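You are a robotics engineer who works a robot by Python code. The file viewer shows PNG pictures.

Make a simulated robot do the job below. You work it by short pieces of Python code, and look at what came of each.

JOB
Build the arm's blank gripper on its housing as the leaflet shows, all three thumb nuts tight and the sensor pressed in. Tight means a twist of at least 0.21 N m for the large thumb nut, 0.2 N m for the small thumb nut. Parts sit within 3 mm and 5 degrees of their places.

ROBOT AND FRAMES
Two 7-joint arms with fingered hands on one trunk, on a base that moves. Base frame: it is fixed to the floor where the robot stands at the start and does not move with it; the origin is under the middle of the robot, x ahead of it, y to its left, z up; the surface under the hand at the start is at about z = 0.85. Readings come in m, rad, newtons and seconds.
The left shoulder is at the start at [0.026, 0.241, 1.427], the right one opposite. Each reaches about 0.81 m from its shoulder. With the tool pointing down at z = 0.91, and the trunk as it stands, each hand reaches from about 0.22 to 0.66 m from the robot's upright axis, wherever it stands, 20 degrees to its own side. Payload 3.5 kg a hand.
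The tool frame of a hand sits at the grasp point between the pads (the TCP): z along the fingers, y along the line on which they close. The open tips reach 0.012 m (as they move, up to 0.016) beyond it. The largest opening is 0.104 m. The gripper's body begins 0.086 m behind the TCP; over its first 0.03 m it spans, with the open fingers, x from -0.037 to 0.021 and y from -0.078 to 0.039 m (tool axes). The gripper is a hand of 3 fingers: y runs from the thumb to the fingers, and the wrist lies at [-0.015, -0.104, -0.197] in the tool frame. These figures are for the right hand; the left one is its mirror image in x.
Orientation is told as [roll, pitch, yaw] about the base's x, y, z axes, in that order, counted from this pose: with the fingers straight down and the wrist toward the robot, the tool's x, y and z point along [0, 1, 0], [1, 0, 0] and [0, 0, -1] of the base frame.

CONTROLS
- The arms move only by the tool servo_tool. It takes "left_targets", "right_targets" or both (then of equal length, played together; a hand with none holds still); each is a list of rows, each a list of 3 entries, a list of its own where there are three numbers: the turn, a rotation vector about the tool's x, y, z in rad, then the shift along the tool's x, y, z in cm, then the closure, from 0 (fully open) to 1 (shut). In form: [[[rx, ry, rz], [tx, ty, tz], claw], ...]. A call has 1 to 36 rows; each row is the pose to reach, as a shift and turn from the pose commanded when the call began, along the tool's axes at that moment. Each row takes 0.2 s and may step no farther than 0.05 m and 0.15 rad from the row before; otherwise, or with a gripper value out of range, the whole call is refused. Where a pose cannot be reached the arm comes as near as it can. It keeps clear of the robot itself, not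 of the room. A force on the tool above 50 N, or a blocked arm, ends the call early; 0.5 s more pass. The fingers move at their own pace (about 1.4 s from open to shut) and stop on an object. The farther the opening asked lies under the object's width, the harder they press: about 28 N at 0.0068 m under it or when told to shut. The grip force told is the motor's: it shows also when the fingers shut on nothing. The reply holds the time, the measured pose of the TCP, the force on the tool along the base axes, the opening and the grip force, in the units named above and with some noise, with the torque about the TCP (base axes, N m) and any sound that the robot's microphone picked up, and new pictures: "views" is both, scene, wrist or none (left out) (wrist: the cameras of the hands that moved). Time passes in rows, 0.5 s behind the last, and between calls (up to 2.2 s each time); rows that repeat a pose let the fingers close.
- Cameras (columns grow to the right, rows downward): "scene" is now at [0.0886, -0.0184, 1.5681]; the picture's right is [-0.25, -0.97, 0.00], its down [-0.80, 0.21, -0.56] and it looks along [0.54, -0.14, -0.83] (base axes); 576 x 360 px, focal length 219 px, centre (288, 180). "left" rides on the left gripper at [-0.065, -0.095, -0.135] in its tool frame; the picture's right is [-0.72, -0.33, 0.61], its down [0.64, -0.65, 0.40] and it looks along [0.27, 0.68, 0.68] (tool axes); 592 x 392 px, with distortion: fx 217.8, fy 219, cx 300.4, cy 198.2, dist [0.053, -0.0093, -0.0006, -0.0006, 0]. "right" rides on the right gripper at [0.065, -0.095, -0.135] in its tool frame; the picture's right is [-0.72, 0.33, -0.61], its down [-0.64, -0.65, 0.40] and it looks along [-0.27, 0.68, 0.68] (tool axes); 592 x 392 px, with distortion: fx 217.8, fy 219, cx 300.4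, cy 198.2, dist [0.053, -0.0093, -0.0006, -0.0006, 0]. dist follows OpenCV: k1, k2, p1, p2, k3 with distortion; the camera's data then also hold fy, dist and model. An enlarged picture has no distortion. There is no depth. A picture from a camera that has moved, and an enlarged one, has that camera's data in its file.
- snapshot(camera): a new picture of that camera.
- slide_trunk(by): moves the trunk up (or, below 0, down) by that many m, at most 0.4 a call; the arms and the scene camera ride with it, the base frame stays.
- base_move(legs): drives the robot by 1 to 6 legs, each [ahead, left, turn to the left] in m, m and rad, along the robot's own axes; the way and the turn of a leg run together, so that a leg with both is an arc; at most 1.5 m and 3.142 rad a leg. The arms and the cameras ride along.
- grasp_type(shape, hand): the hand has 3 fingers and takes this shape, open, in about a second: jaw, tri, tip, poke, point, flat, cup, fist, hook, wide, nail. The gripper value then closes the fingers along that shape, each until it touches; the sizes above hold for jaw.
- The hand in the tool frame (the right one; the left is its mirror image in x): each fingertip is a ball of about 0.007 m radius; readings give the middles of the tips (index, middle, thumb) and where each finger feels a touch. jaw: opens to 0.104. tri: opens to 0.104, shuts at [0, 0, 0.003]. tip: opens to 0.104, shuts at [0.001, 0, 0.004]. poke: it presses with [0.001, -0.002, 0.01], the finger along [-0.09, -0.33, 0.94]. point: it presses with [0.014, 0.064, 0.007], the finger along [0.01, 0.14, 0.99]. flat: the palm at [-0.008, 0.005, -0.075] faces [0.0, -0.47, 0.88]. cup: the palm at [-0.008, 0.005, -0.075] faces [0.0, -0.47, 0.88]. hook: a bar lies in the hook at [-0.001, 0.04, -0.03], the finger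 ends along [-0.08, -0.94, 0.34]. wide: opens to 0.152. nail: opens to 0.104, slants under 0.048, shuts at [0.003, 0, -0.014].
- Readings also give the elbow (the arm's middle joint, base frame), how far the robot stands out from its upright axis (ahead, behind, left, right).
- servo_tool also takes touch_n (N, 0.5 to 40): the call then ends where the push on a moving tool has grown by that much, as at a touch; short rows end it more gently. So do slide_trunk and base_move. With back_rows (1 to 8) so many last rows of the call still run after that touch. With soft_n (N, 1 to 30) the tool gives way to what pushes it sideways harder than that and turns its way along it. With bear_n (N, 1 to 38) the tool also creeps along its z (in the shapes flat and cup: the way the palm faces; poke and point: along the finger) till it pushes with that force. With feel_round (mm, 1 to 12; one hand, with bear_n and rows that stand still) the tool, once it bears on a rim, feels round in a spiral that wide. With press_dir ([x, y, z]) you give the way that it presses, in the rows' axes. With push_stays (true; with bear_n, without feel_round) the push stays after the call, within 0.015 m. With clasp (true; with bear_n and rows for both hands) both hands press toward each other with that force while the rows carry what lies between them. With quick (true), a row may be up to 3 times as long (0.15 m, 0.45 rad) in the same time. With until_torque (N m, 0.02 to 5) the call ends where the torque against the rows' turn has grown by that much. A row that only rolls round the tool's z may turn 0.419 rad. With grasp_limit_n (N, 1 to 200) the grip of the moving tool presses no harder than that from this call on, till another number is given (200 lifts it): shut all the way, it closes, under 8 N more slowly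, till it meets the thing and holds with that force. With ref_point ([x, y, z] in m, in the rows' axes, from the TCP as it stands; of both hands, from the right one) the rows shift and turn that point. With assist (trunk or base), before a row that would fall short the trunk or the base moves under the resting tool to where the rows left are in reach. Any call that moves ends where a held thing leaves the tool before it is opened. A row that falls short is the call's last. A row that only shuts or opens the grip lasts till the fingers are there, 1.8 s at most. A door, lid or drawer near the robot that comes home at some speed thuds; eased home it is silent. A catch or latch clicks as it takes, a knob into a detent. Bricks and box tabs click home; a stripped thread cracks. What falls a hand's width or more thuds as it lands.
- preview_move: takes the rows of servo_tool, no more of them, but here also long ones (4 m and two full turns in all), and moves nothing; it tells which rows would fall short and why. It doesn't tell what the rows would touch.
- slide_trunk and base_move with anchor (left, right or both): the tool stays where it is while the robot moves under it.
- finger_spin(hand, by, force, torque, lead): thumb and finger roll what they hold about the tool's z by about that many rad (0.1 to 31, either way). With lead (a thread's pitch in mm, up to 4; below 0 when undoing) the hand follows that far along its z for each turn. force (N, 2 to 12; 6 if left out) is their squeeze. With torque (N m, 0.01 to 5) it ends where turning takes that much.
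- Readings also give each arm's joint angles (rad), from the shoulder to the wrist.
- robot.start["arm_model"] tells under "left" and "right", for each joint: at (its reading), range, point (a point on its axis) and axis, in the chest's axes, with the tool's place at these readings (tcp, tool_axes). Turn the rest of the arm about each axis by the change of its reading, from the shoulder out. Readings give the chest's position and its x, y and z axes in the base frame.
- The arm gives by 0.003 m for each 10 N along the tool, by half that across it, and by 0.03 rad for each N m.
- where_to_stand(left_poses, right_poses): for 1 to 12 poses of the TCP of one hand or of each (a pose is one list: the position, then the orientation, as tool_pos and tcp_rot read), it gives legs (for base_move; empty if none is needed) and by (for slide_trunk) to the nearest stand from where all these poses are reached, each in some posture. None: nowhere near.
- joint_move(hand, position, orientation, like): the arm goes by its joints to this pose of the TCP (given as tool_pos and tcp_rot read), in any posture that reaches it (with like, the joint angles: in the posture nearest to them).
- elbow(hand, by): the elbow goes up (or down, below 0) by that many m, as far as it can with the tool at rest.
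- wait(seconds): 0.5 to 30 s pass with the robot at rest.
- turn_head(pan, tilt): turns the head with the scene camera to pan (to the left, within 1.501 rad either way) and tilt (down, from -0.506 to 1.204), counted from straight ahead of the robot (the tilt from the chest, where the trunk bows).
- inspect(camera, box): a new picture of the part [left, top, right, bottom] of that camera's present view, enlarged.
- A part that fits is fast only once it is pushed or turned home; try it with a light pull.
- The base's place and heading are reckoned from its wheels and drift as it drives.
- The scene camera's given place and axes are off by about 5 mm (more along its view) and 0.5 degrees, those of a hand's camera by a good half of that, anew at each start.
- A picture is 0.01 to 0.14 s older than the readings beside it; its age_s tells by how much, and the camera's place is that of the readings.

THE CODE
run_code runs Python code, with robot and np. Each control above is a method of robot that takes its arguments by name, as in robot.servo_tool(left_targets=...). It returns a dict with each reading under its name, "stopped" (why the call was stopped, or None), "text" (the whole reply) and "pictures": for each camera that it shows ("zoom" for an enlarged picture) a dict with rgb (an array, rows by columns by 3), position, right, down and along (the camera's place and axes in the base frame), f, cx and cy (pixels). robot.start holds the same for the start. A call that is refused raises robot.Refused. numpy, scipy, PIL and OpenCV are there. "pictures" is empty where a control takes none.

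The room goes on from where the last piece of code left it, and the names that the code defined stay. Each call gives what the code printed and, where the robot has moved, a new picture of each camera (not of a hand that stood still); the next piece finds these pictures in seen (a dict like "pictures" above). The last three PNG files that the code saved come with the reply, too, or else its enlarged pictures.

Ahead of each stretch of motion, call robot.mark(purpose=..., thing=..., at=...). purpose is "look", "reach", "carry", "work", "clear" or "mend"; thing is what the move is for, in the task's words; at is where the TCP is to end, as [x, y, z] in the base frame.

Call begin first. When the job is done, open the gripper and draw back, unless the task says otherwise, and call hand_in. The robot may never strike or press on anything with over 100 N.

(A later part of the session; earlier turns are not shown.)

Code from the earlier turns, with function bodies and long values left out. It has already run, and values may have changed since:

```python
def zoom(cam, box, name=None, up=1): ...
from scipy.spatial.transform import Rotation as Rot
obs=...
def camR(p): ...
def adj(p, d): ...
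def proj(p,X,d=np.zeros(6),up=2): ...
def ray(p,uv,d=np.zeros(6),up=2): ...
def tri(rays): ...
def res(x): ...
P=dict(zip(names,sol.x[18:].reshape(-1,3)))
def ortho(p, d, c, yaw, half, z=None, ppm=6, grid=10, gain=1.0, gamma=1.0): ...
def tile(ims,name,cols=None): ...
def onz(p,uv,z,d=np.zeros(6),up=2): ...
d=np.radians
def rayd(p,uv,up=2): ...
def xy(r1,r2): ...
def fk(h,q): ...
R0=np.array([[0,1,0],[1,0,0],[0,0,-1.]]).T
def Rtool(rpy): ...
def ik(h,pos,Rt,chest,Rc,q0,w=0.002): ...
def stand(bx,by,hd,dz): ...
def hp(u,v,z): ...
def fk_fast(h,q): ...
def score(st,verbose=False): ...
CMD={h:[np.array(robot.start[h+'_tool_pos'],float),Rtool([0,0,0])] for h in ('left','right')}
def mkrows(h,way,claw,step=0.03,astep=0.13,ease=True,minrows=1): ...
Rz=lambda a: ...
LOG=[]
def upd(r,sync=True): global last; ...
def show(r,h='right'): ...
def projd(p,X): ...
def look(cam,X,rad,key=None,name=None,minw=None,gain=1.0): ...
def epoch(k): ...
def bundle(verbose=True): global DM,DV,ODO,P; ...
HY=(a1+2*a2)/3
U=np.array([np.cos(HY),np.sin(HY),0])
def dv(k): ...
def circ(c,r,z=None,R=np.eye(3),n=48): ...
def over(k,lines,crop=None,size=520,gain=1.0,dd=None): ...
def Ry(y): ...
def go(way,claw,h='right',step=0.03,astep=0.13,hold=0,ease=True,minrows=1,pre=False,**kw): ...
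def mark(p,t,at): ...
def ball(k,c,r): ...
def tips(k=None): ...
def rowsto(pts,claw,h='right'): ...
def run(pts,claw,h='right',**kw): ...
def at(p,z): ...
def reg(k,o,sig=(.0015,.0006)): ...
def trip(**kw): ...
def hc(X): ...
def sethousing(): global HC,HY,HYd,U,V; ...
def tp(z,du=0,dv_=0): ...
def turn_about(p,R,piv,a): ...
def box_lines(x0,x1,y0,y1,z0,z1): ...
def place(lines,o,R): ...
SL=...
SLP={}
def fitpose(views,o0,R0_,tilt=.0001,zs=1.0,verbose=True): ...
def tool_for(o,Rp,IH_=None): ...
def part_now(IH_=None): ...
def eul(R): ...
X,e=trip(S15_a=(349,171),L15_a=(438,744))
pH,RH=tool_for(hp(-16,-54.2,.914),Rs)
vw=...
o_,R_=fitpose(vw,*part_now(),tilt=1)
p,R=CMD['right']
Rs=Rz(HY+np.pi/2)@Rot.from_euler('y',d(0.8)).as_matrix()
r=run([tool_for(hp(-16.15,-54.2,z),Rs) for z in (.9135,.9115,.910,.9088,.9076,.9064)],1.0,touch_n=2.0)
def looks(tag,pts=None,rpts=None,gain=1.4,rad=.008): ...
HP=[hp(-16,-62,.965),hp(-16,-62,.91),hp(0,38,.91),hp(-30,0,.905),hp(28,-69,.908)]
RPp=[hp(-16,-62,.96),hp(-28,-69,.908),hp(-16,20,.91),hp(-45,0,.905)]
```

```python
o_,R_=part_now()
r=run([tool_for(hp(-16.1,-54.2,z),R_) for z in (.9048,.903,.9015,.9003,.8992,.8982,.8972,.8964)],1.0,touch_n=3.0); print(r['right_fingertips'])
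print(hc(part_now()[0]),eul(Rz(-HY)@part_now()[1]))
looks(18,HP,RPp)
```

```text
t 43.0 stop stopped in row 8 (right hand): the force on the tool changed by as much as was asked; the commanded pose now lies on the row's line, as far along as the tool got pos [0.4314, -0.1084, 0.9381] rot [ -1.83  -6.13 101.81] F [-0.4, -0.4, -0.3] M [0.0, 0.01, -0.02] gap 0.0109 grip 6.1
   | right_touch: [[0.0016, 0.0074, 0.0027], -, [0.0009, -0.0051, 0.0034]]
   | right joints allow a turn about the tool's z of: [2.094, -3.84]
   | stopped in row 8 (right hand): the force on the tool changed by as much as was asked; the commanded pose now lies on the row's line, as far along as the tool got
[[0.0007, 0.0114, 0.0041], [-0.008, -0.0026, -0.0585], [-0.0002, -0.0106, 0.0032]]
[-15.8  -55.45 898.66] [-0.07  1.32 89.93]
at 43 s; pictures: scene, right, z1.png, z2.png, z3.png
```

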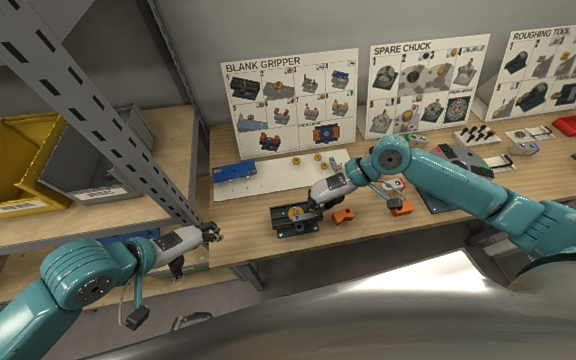

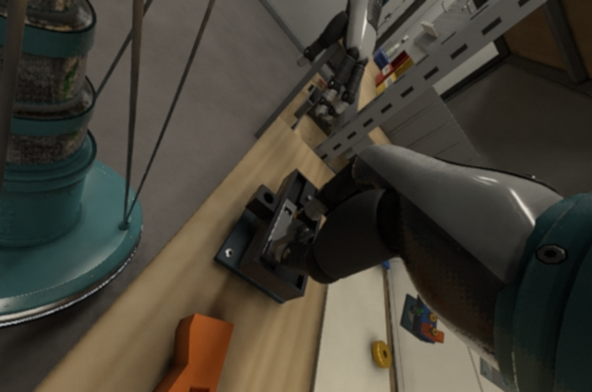

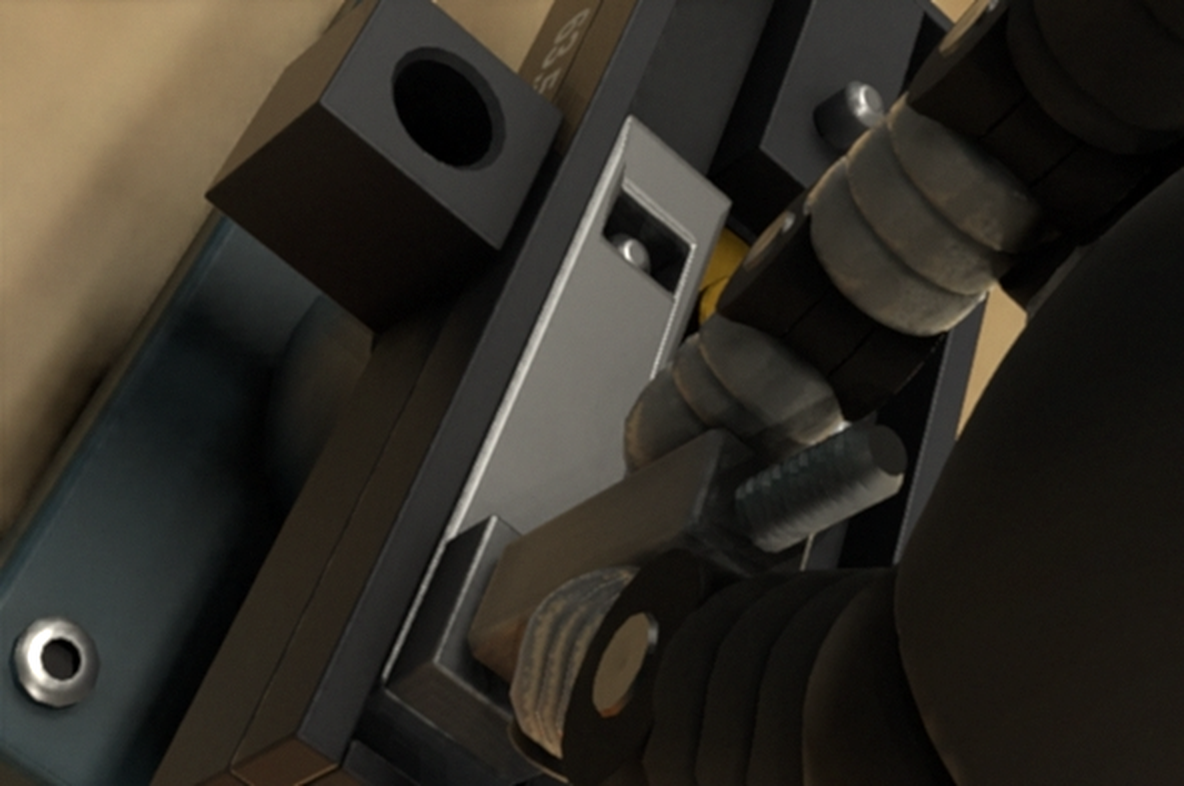

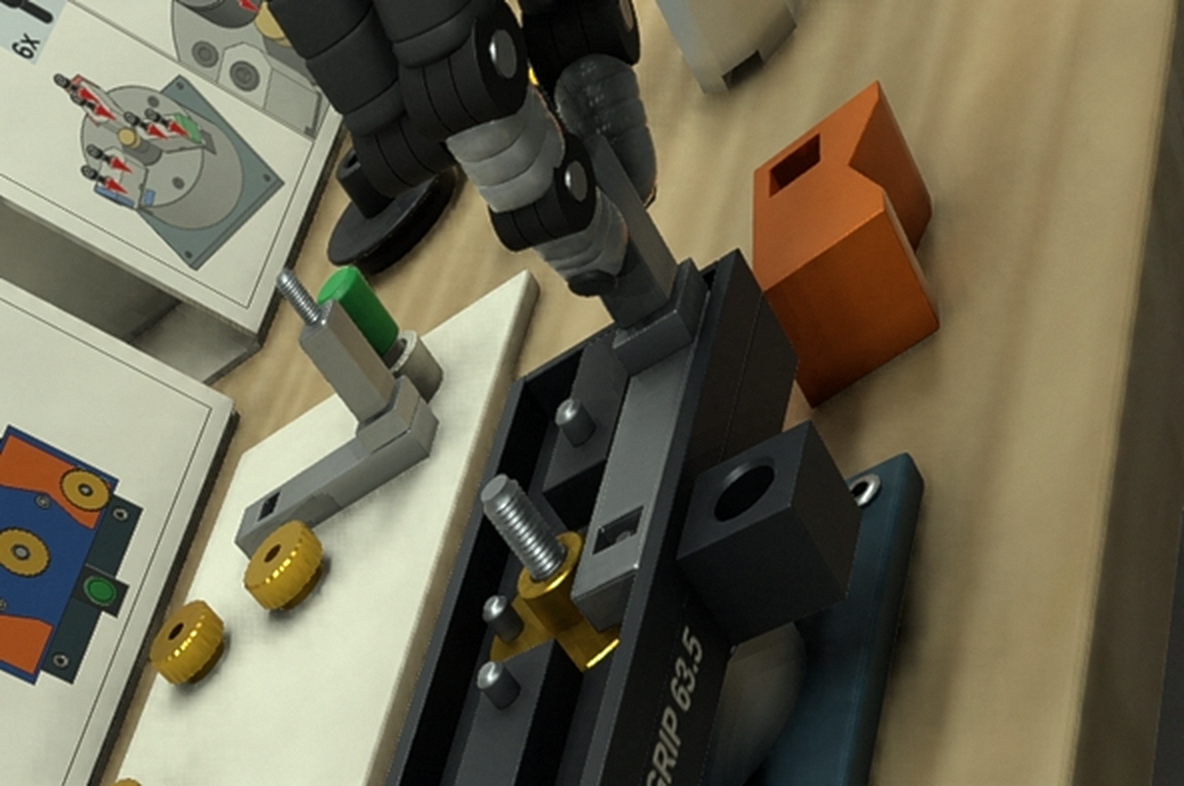

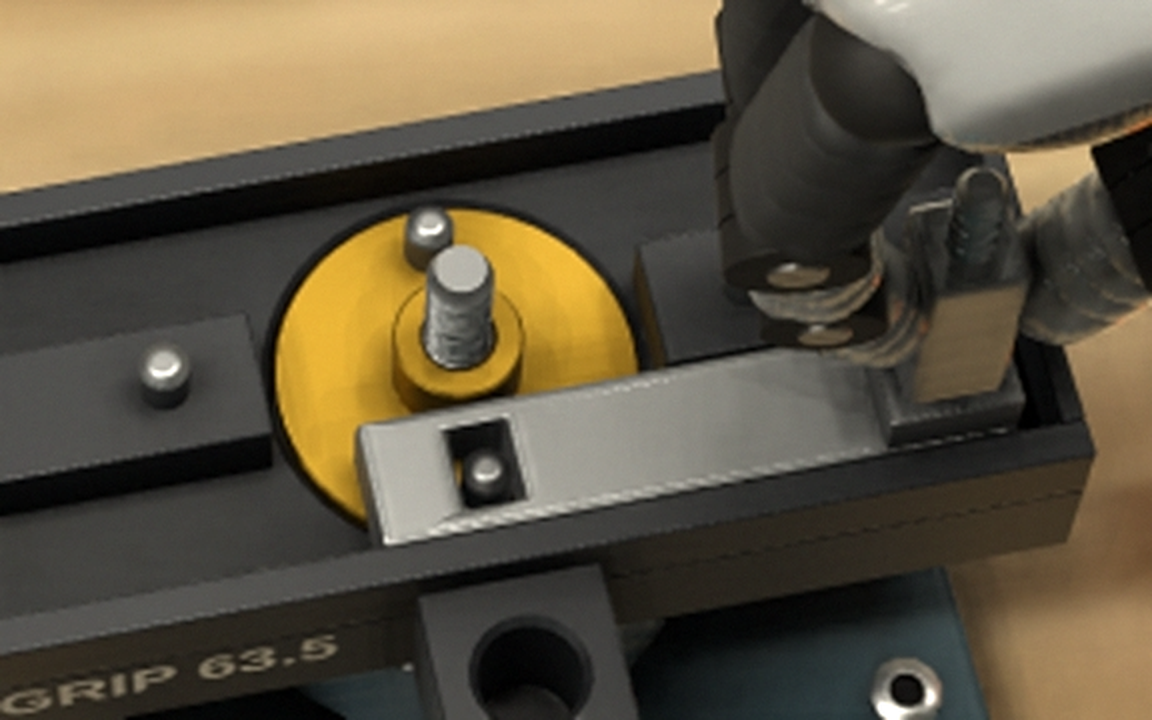

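```python
mark('clear','first slider',CMD['right'][0]+[.02,0,.04])
p,R=CMD['right']
r=run([(p,R),(p+[0,0,.006],R),(p+U*.004+[0,0,.018],R),(p+U*.018+[0,0,.032],R)],.78)
o,a=SLP['s2']; Rg=Ry(np.degrees(a)+90); g=at(o,.904)-Rg@np.array([.0005,-.002,0])
mark('reach','second slider',g)
p,R=CMD['right']
r=go([(at(.5*(p+g),.972),Rg),(at(g,.95)+[-.006,.002,0],Rg),(at(g,.934),Rg)],(.78,.83),pre=True,hold=1); print(g,r['right_fingertips'],r['right_joint angles'])
tcp=CMD['right'][0]; pts=[tcp,o,P['s2h'],P['s2'],P['sens'],at(P['sens'],.86)]
looks(19,pts,rad=.014,gain=1.2)
```

```text
t 45.1 stop None pos [0.4481, -0.1048, 0.9691] rot [ -1.83  -6.13 101.81] F [0.3, -0.3, -0.9] M [-0.02, 0.02, 0.0] gap 0.0238 grip 0.0
   | right joints allow a turn about the tool's z of: [2.269, -3.142]
t 47.2 stop None pos [0.5986, -0.1824, 0.933] rot [ -0.06  -0.06 105.6 ] F [-0.9, 0.1, 0.0] M [0.0, -0.02, -0.01] gap 0.0165 grip 0.0
   | right joints allow a turn about the tool's z of: [5.061, -1.92]
[ 0.5986 -0.1844  0.904 ] [[0.0, 0.0163, 0.0035], [-0.01, -0.004, -0.0476], [-0.0006, -0.0167, 0.0023]] [0.723, 0.726, -0.628, 1.307, 1.531, -1.428, -1.328]
at 47 s; pictures: scene, right, z1.png, z2.png, z3.png
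```

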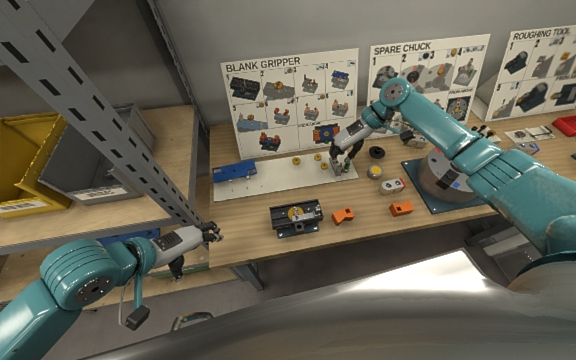

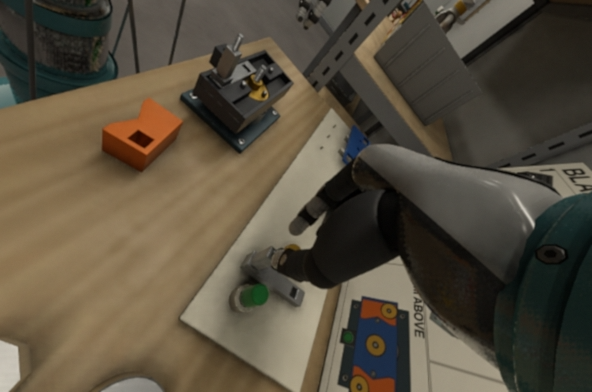

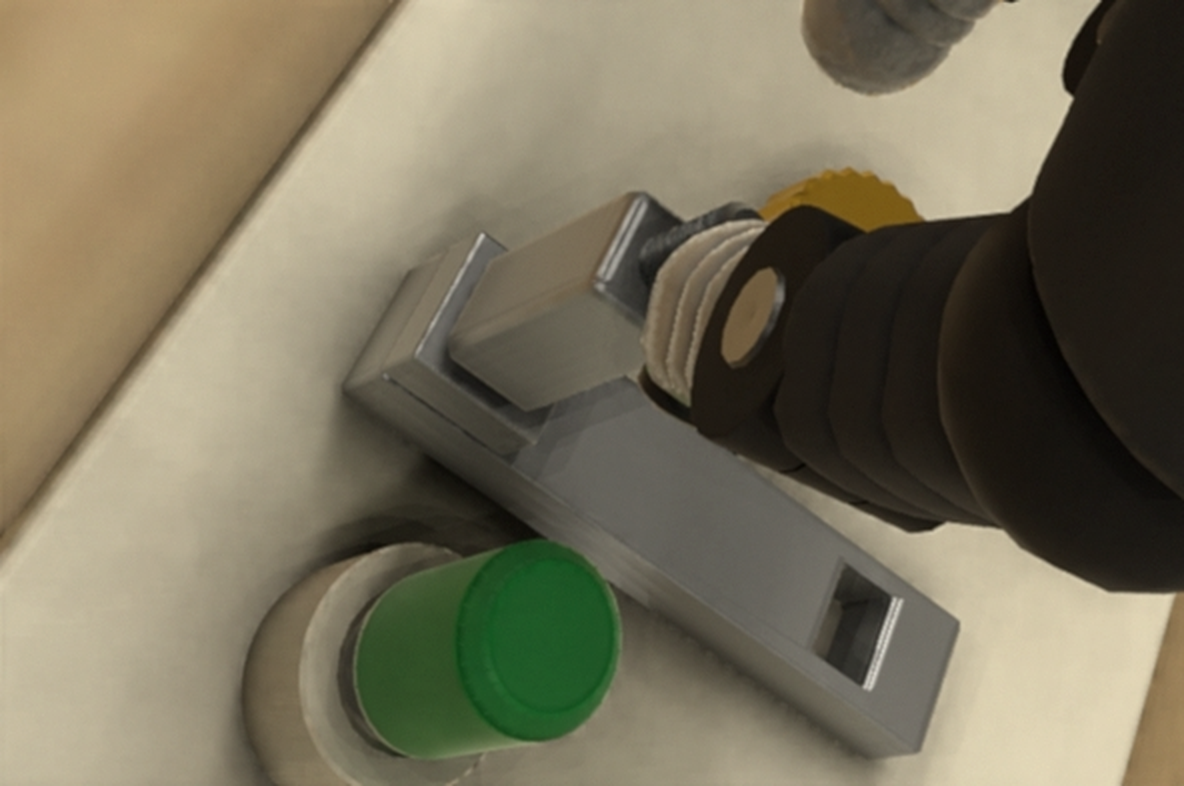

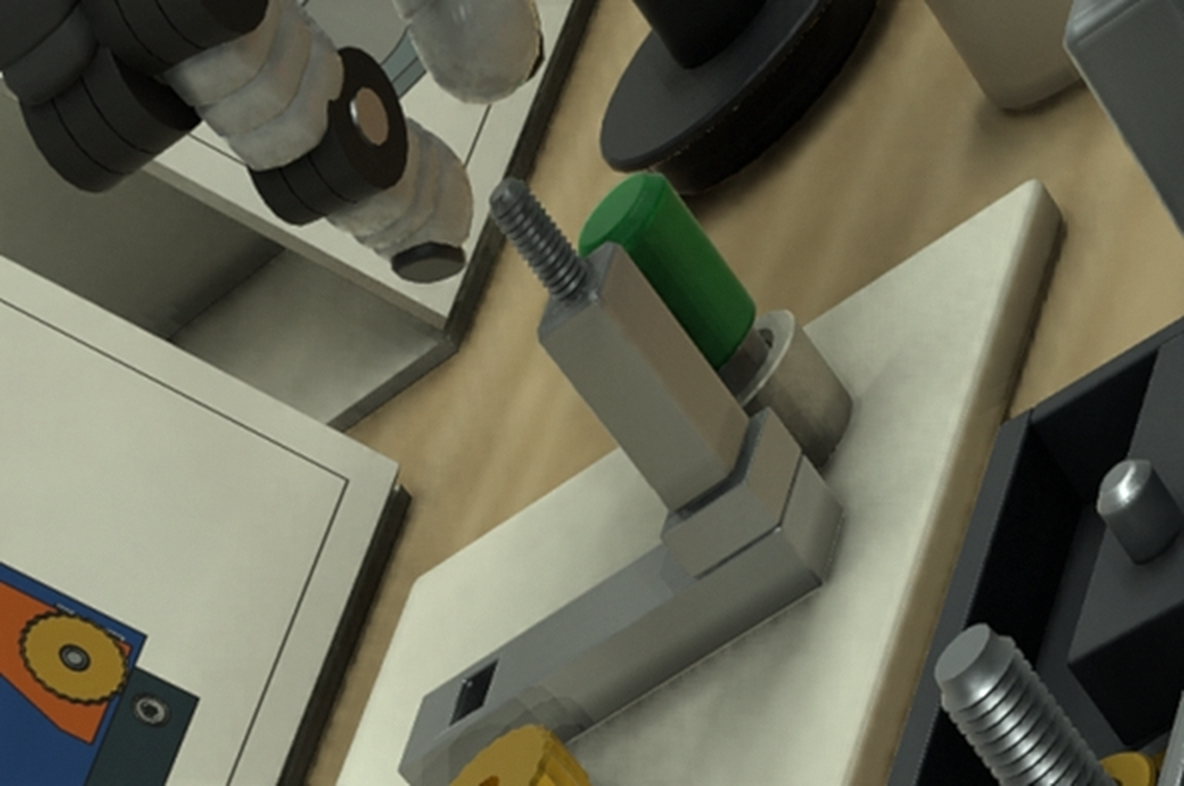

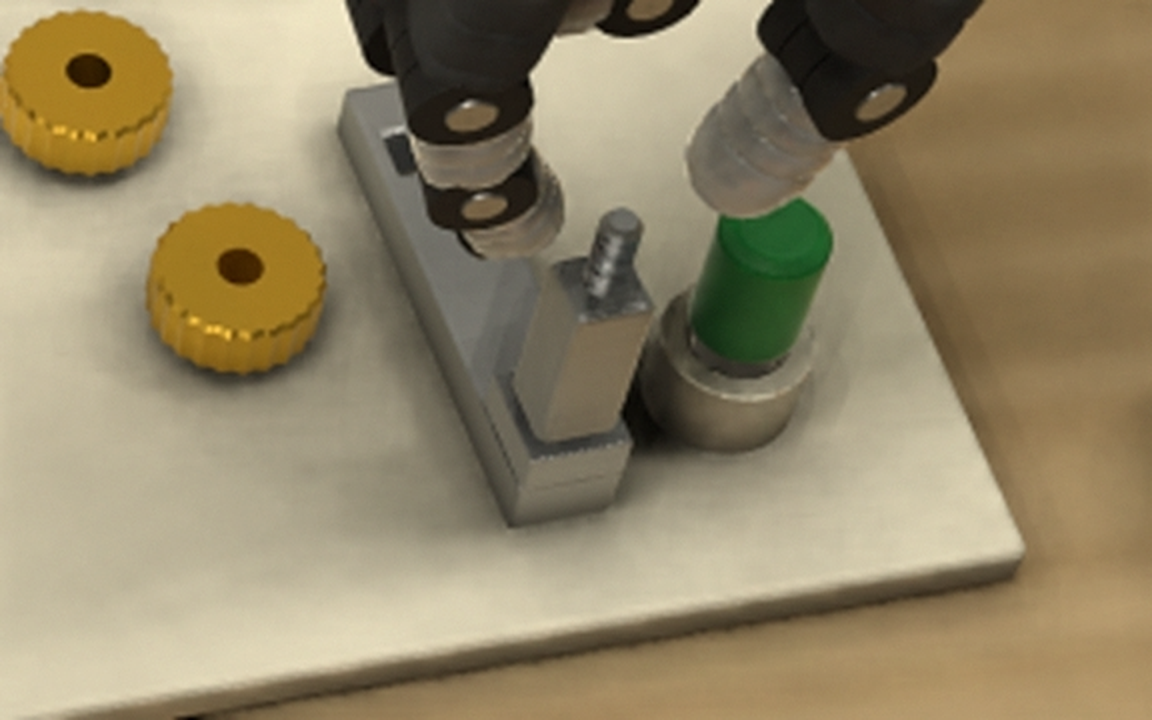

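```python
reg('L19_a',dict(stud=(963,651),pinR=(1117,476),s2=(503,193),mNR=(1034,179),s2h=(475,692)))
reg('S19_a',dict(nutA=(89,70),nutB=(240,266),s2=(622,221),mNR=(1026,548)))
ix,e=trip(S19_a=(520,212),L19_a=(418,208)); th,e2=trip(S19_a=(738,168),L19_a=(478,45)); p,R=CMD['right']
print(e,e2,'tool frame',R.T@(ix-p)*1000,R.T@(th-p)*1000, 'slider frame',Rz(a).T@(ix-o)*1000,Rz(a).T@(th-o)*1000,'sensor',Rz(a).T@(P['sens']-o)*1000)
o_,R_=fitpose({'R19_a':[((-7.6,-7.5,0),(343,388)),((67.4,7.5,9.5),(960,623)),((67.4,-7.5,9.5),(919,752)),((67.4,-7.5,0),(875,758)),((-7.5,7.5,16.5),(483,231)),((-7.5,-7.5,16.5),(413,356)),((54,0,9.5),(852,626)),((-5.8,5.8,47),(638,189)),((-5.8,-5.8,47),(592,287))]},o,Rz(a),tilt=.003,zs=.0005)
print('post in tool by hand cam',R.T@(o_+[0,0,.04]-p)*1000,'by reading',R.T@(o+[0,0,.04]-p)*1000)
T=tips('R19_a')
tile([over(k,place(SL,o,Rz(a))+[ball(k,ix,6.5),ball(k,th,6.5)],size=500,gain=1.3) for k in ['S19_a','L19_a','R19_a']],'z3.png',3)
```

```text
L19_a e [ 0.0008  0.0002  0.0012 -0.0002  0.0004 -0.0002] res [2.2 2.3 0.6 2.9 6.4]
S19_a e [ 0.0003 -0.0004  0.0032  0.      0.      0.0001] res [0.7 1.9 0.7 3. ]
[5.8, 6.2] [4.0, 4.2] tool frame [ 2.5927 13.6384  4.7933] [  2.9976 -16.7512   4.1657] slider frame [-1.526  17.5466 70.6178] [ -1.9685 -12.8432  71.2146] sensor [  7.902  -29.9662  40.2185]
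shift mm [3.5866 0.2577 0.2123] rot deg [ 0.3521 -0.0703 -0.2111] res [ 3.1  0.4  1.4  8.7  4.3  3.5  2.4 10.4  1.9]
post in tool by hand cam [-2.4481 -4.6528 35.1856] by reading [ 1.076  -3.9369 35.395 ]
at 47 s; pictures: z3.png
```

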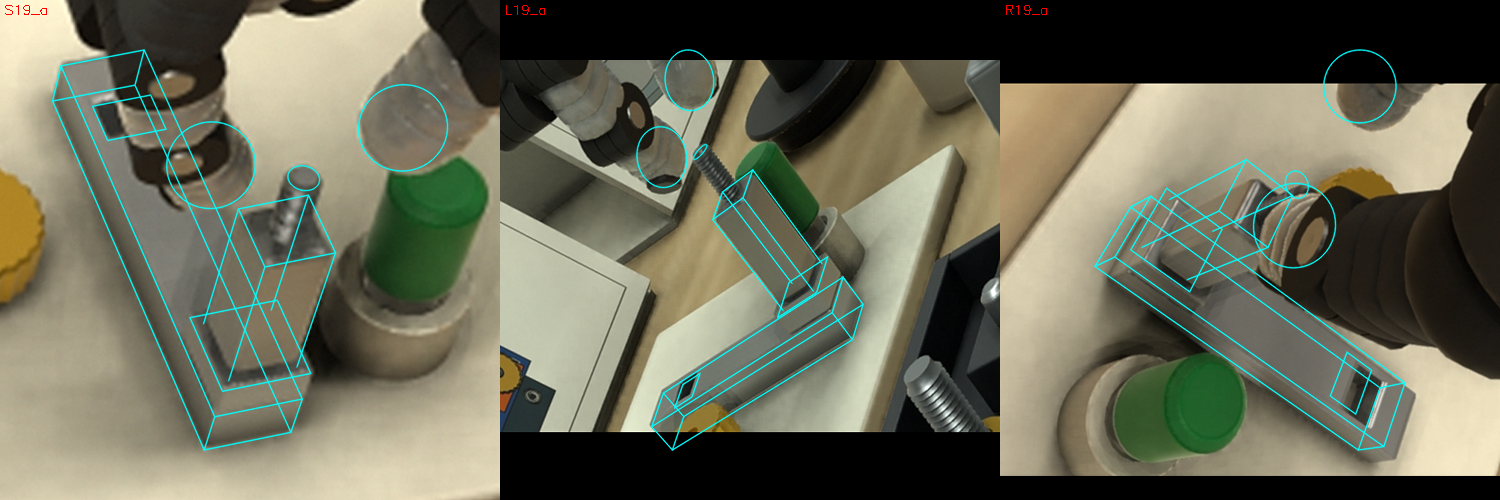

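```python
p,R=CMD['right']; sh=Rz(a)@np.array([.0022,-.0014,0])
r=run([(p+sh+[0,0,-z],R) for z in (.005,.010,.015,.019,.023,.027,.030)],.83,touch_n=2); print(r['right_fingertips'],(CMD['right'][0]-p-sh)*1000)
tcp=CMD['right'][0]; pts=[tcp,o,P['s2h'],P['s2'],P['sens'],at(P['sens'],.86)]
looks(20,pts,rad=.014,gain=1.2)
```

```text
t 49.0 stop None pos [0.6016, -0.1836, 0.9047] rot [ -0.06  -0.06 105.48] F [-0.5, -0.6, -0.4] M [-0.01, 0.01, -0.01] gap 0.0166 grip 0.0
   | right joints allow a turn about the tool's z of: [4.712, -1.745]
[[0.0, 0.0163, 0.0035], [-0.01, -0.004, -0.0476], [-0.0006, -0.0167, 0.0023]] [  0.5037  -0.4461 -28.3   ]
at 49 s; pictures: scene, right, z1.png, z2.png, z3.png
```

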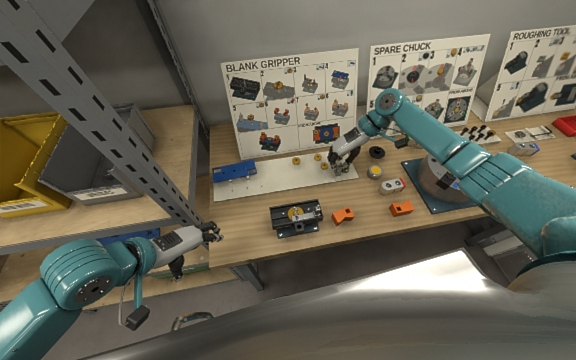

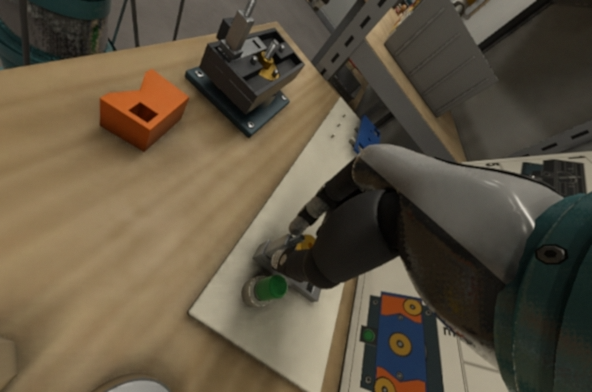

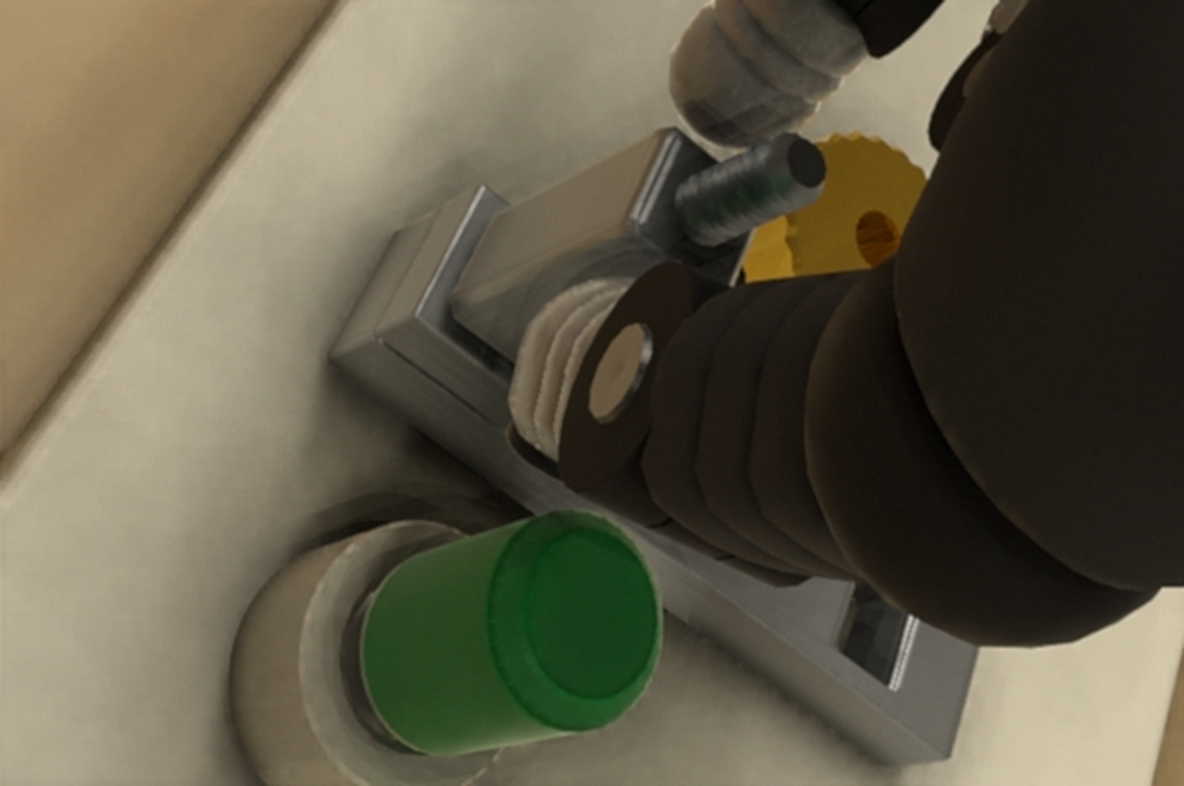

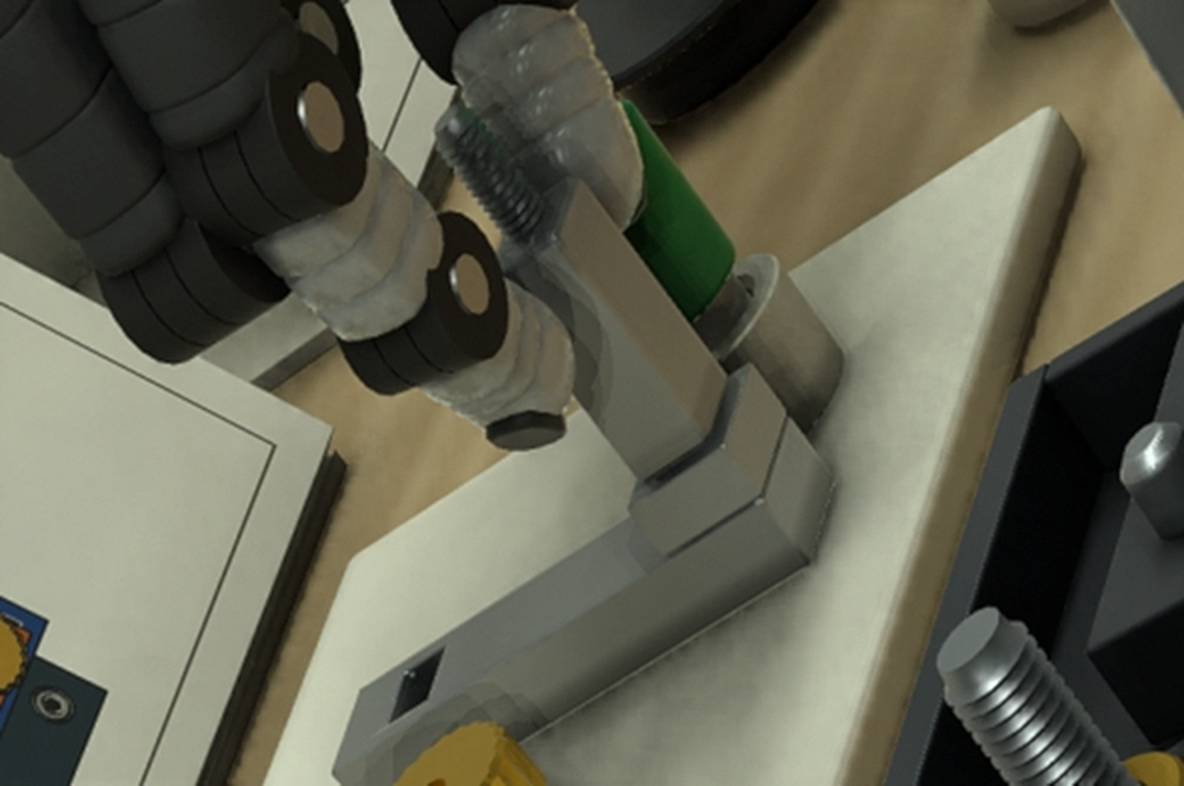

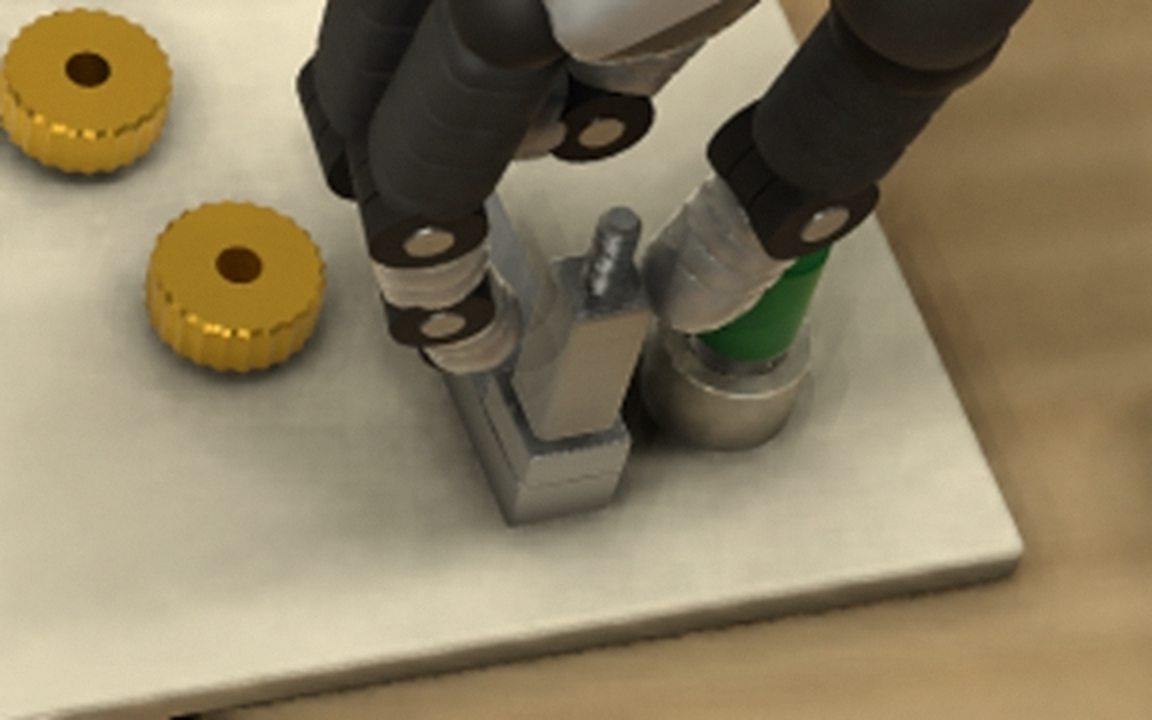

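```python
p,R=CMD['right']; p1=p+[0,0,-.003]
r=run([(p1,R)]*4,[.83,1,1,1],grasp_limit_n=7); print(r['right_fingertips'])
ft=np.array(r['right_fingertips'])
if abs(ft[0,0]-ft[2,0])<.004 and r['right_finger_gap']>.007:
    mark('carry','second slider into the far channel',hp(16,54,.943))
    p,R=CMD['right']
    r=run([(p+[0,0,z],R) for z in (.003,.008,.014)],1.0); print(r['right_fingertips'])
pts=[CMD['right'][0],o,P['s2h'],P['s2']+[0,0,.012],P['s2h']+[.012,0,.012]]
looks(21,pts,rad=.014,gain=1.2)
```

```text
t 50.6 stop None pos [0.6017, -0.1837, 0.9006] rot [ -0.06  -0.06 105.48] F [0.9, -1.2, -0.3] M [0.0, 0.01, -0.02] gap 0.0074 grip 5.9
   | right_touch: [[0.001, 0.0061, 0.0044], -, [-0.0004, -0.0051, 0.0039]]
   | right joints allow a turn about the tool's z of: [4.712, -1.745]
[[0.0012, 0.0113, 0.0037], [-0.0091, -0.0036, -0.0536], [-0.0001, -0.0121, 0.0033]]
t 51.6 stop None pos [0.6015, -0.1835, 0.9153] rot [ -0.06  -0.06 105.48] F [0.1, 0.4, -0.5] M [0.02, 0.02, 0.01] gap 0.0075 grip 6.9
   | right_touch: [[0.0012, 0.0059, 0.004], -, [0.0003, -0.0055, 0.003]]
   | right joints allow a turn about the tool's z of: [4.887, -1.745]
[[0.0016, 0.0107, 0.0044], [-0.0089, -0.0028, -0.0596], [-0.0001, -0.0121, 0.0033]]
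at 52 s; pictures: scene, right, z1.png, z2.png, z3.png
```

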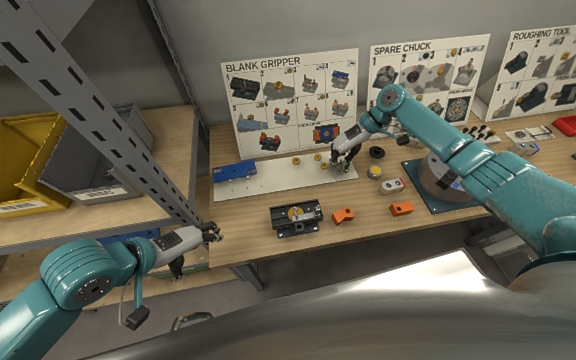

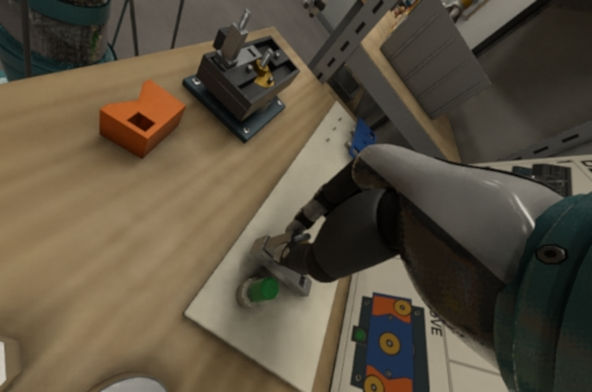

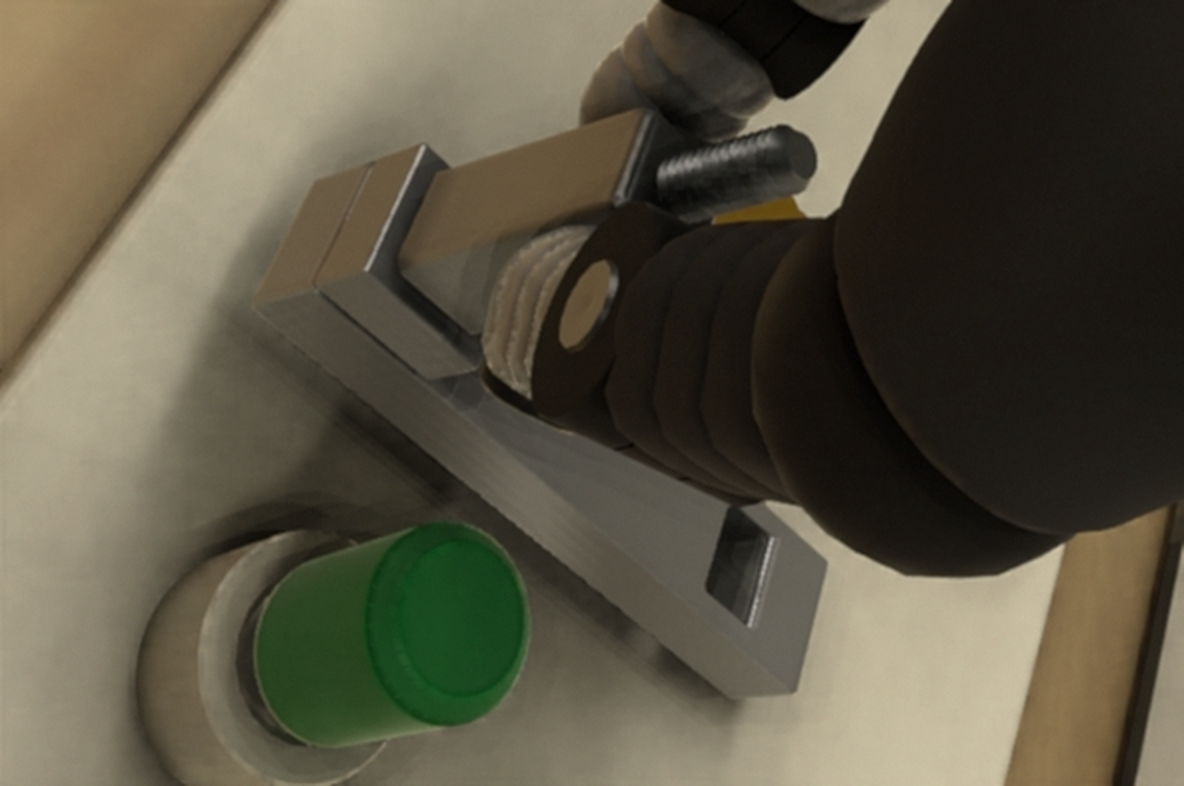

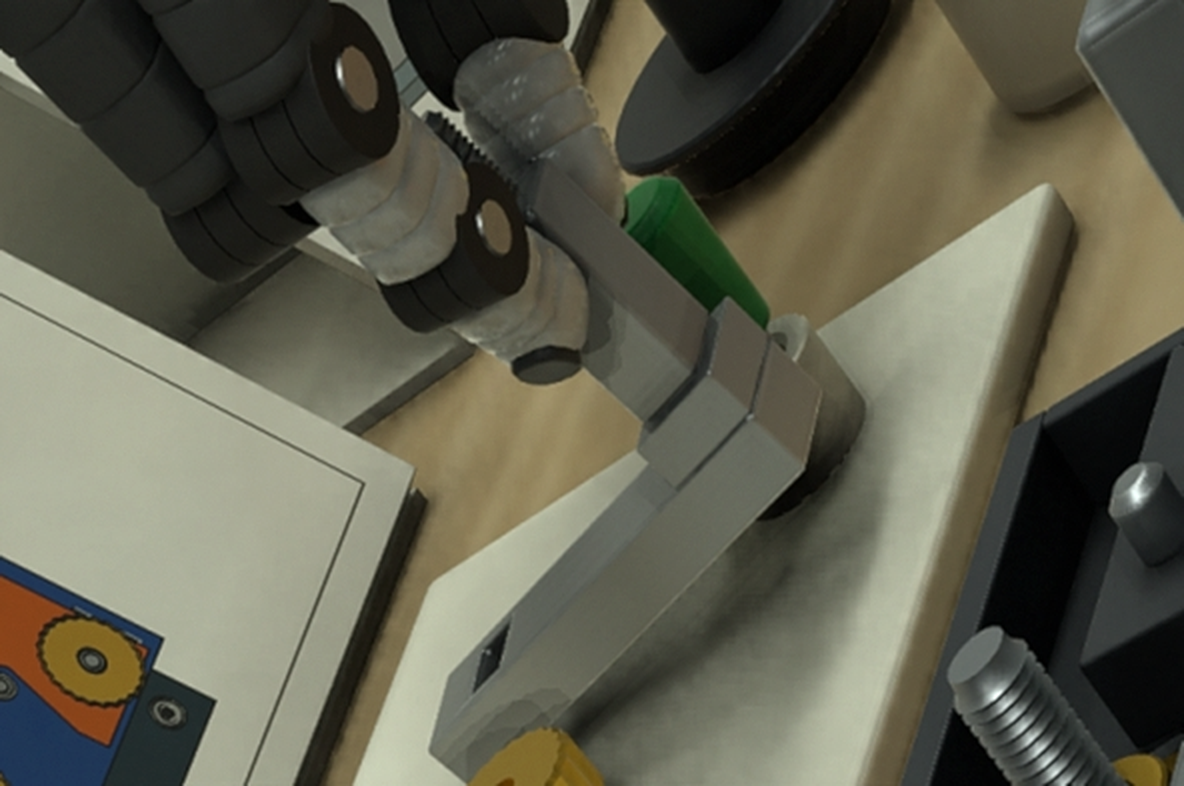

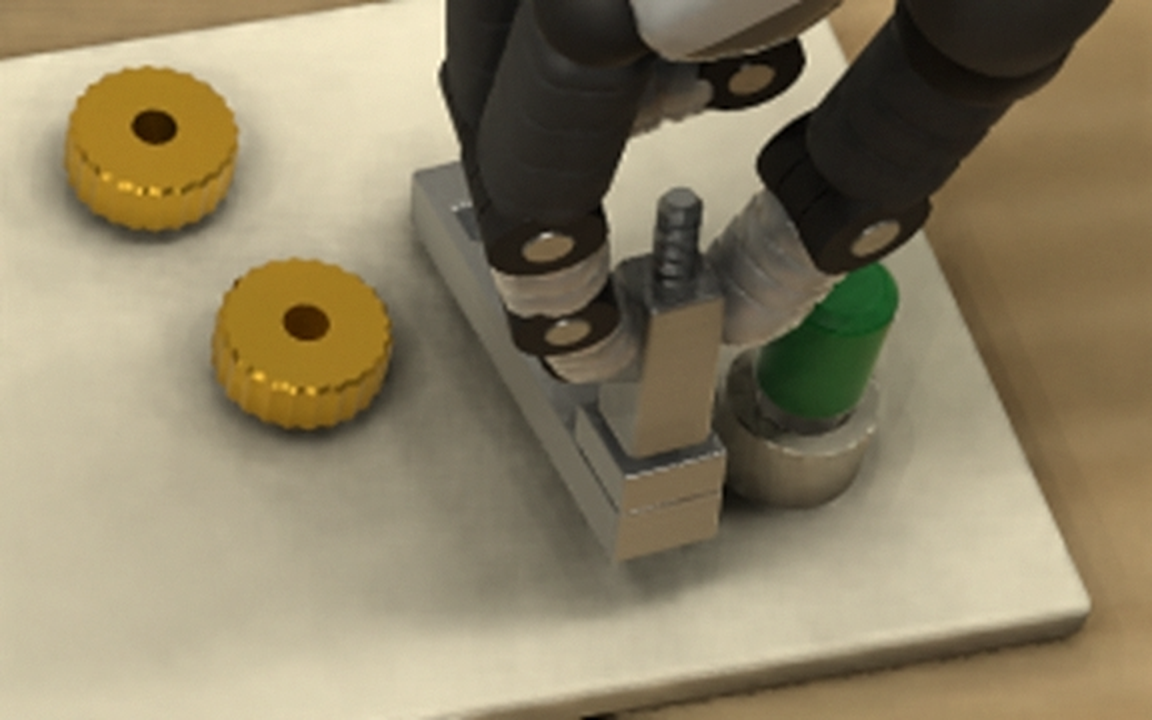

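```python
reg('L21_a',dict(stud=(975,655),pinR=(1130,480),mNR=(1046,183)))
reg('S21_a',dict(nutA=(154,126),nutB=(306,322),mNR=(1092,605)))
vw={'L21_a':[((-7.6,7.5,0),(805,466)),((-7.6,-7.5,0),(820,388)),((67.4,7.5,9.5),(430,750)),((67.4,-7.5,9.5),(445,676)),((54,0,9.5),(492,657)),((7.5,7.5,16.5),(640,452)),((-7.5,-7.5,16.5),(727,296)),((-7.5,7.5,16.5),(708,372))],
'S21_a':[((0,0,60.3),(680,197)),((-7.6,7.5,0),(618,560)),((-7.6,-7.5,0),(717,536)),((67.4,7.5,9.5),(414,174)),((67.4,7.5,0),(413,222))]}
o_,R_=fitpose(vw,o+[0,0,.012],Rz(a)@Rot.from_euler('y',.2).as_matrix(),tilt=1)
print(o_,eul(R_),'low end',o_+R_@[.0674,0,0])
tile([over(k,place(SL,o_,R_),size=600,gain=1.4) for k in vw],'z3.png',2)
print([l['right_force'] for l in LOG[-12:]])
```

```text
L21_a e [ 0.0009  0.0009  0.0017 -0.0004  0.0001  0.0001] res [1.5 2.3 1.6]
S21_a e [ 0.0002 -0.0002  0.0029  0.      0.      0.0001] res [0.6 1.4 2.4]
shift mm [-6.8777 -2.1107  3.7308] rot deg [-2.279  -2.1013  2.2611] res [1.9 1.9 1.8 2.  2.1 1.4 1.6 4.1 1.9 3.7 1.6 1.  1. ]
[ 0.5918 -0.1885  0.8733] [-2.83 10.09 17.4 ] low end [ 0.6551 -0.1687  0.8615]
[[-0.1, -0.2, -0.2], [-0.3, 0.4, -0.2], [0.1, 0.0, 0.0], [-0.5, 0.1, -1.4], [0.5, 0.0, -1.8], [-0.5, 0.9, -0.9], [-0.4, -0.4, -0.3], [0.3, -0.3, -0.9], [-0.9, 0.1, 0.0], [-0.5, -0.6, -0.4], [0.9, -1.2, -0.3], [0.1, 0.4, -0.5]]
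at 52 s; pictures: z3.png
```

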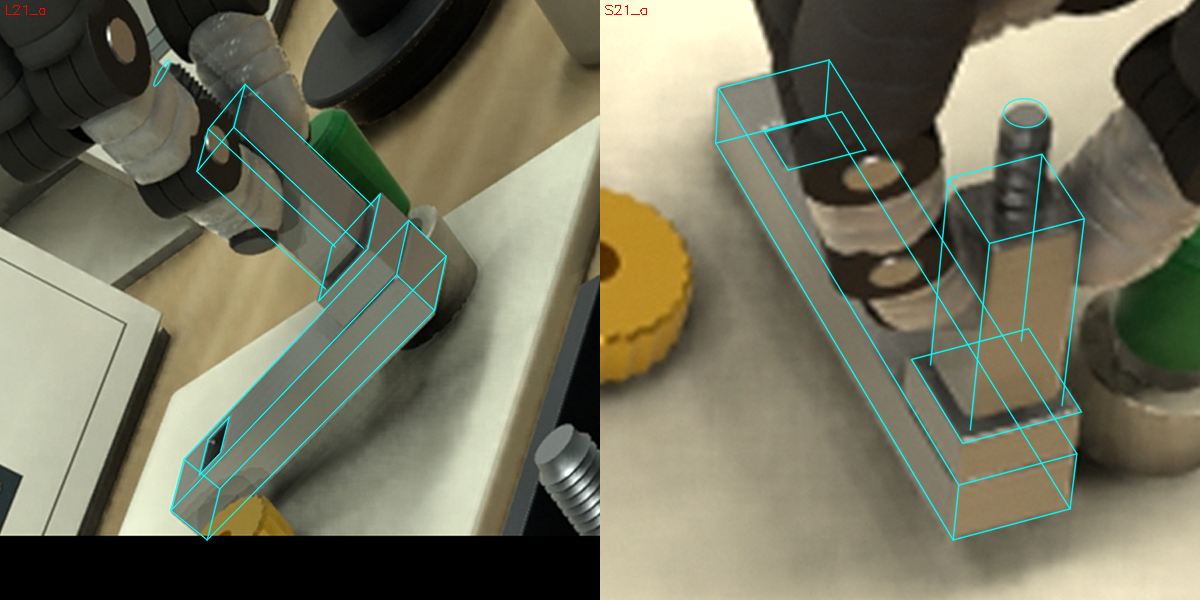

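```python
p,R=CMD['right']; IH=(R.T@(o_-p)+np.array([-.003,0,0]),R.T@R_); print(IH[0])
Rs=Rz(HY-np.pi/2)@Rot.from_euler('y',d(6)).as_matrix()
pH,RH=tool_for(hp(16,54,.931),Rs); print(pH,eul(RH@R0.T))
def slerp(Ra,Rb,f): return Ra@Rot.from_rotvec(f*Rot.from_matrix(Ra.T@Rb).as_rotvec()).as_matrix()
way=[(p+[0,0,.03],R),(p+[-.015,.02,.052],slerp(R,RH,.15)),(at([.53,-.07],.975),slerp(R,RH,.6)),(pH+U*.04+[0,0,.006],RH),(pH+U*.012+[0,0,.004],RH),(pH,RH)]
rows=mkrows('right',way,1.0,step=.022,astep=.11); print(len(rows),robot.preview_move(right_targets=rows)['text'])
```

```text
[ 0.0078 -0.0023  0.042 ]
[0.4364 0.0001 0.9735] [-4.05 -3.01 11.31]
20 every row is in reach
right fingertips at the last pose, as now bent (base frame): [[0.447, 0.004, 0.97], [0.431, -0.006, 1.033], [0.425, -0.003, 0.97]]
at 52 s; pictures: scene
```

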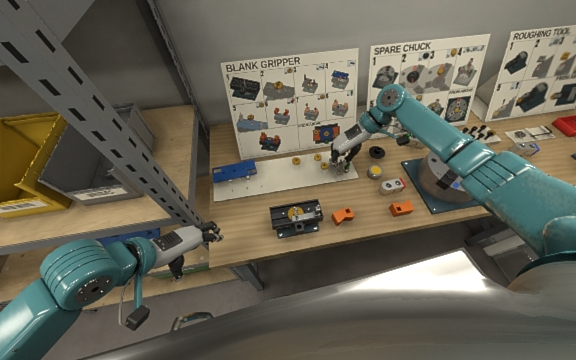

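```python
r=go(way,1.0,step=.022,astep=.11,hold=1,grasp_limit_n=8.5); print(r['right_fingertips'],r['right_joint angles'])
print(hc(part_now()[0]),eul(Rz(-HY)@part_now()[1]))
HP=[hp(16,62,.99),hp(28,69,.908),hp(-28,69,.908),hp(0,-38,.91),hp(-16,-54,.96)]; RPp=[hp(16,62,.98),hp(28,69,.908),hp(-28,69,.908),hp(16,-20,.91),hp(-16,-54,.93)]
look('right',RPp,.008,'R22_a','z1.png',gain=1.4); look('left',HP,.008,'L22_a','z2.png',gain=1.4); look('scene',HP,.008,'S22_a','z3.png',gain=1.4);
```

```text
t 56.0 stop None pos [0.4355, -0.0008, 0.9731] rot [-3.78 -3.15 11.75] F [0.5, 0.5, -1.0] M [0.03, 0.0, -0.01] gap 0.0093 grip 7.8
   | right_touch: [[0.0005, 0.0059, 0.0027], -, [-0.0005, -0.0059, 0.0033]]
   | right joints allow a turn about the tool's z of: [0.349, -4.712]
[[0.0009, 0.0112, 0.0037], [-0.0089, -0.0028, -0.0596], [0.0002, -0.0116, 0.0025]] [0.379, 0.166, -0.976, 2.162, -0.295, -1.901, 0.925]
[ 14.94  53.54 930.66] [  0.15   6.26 -89.53]
at 56 s; pictures: scene, right, z1.png, z2.png, z3.png
```

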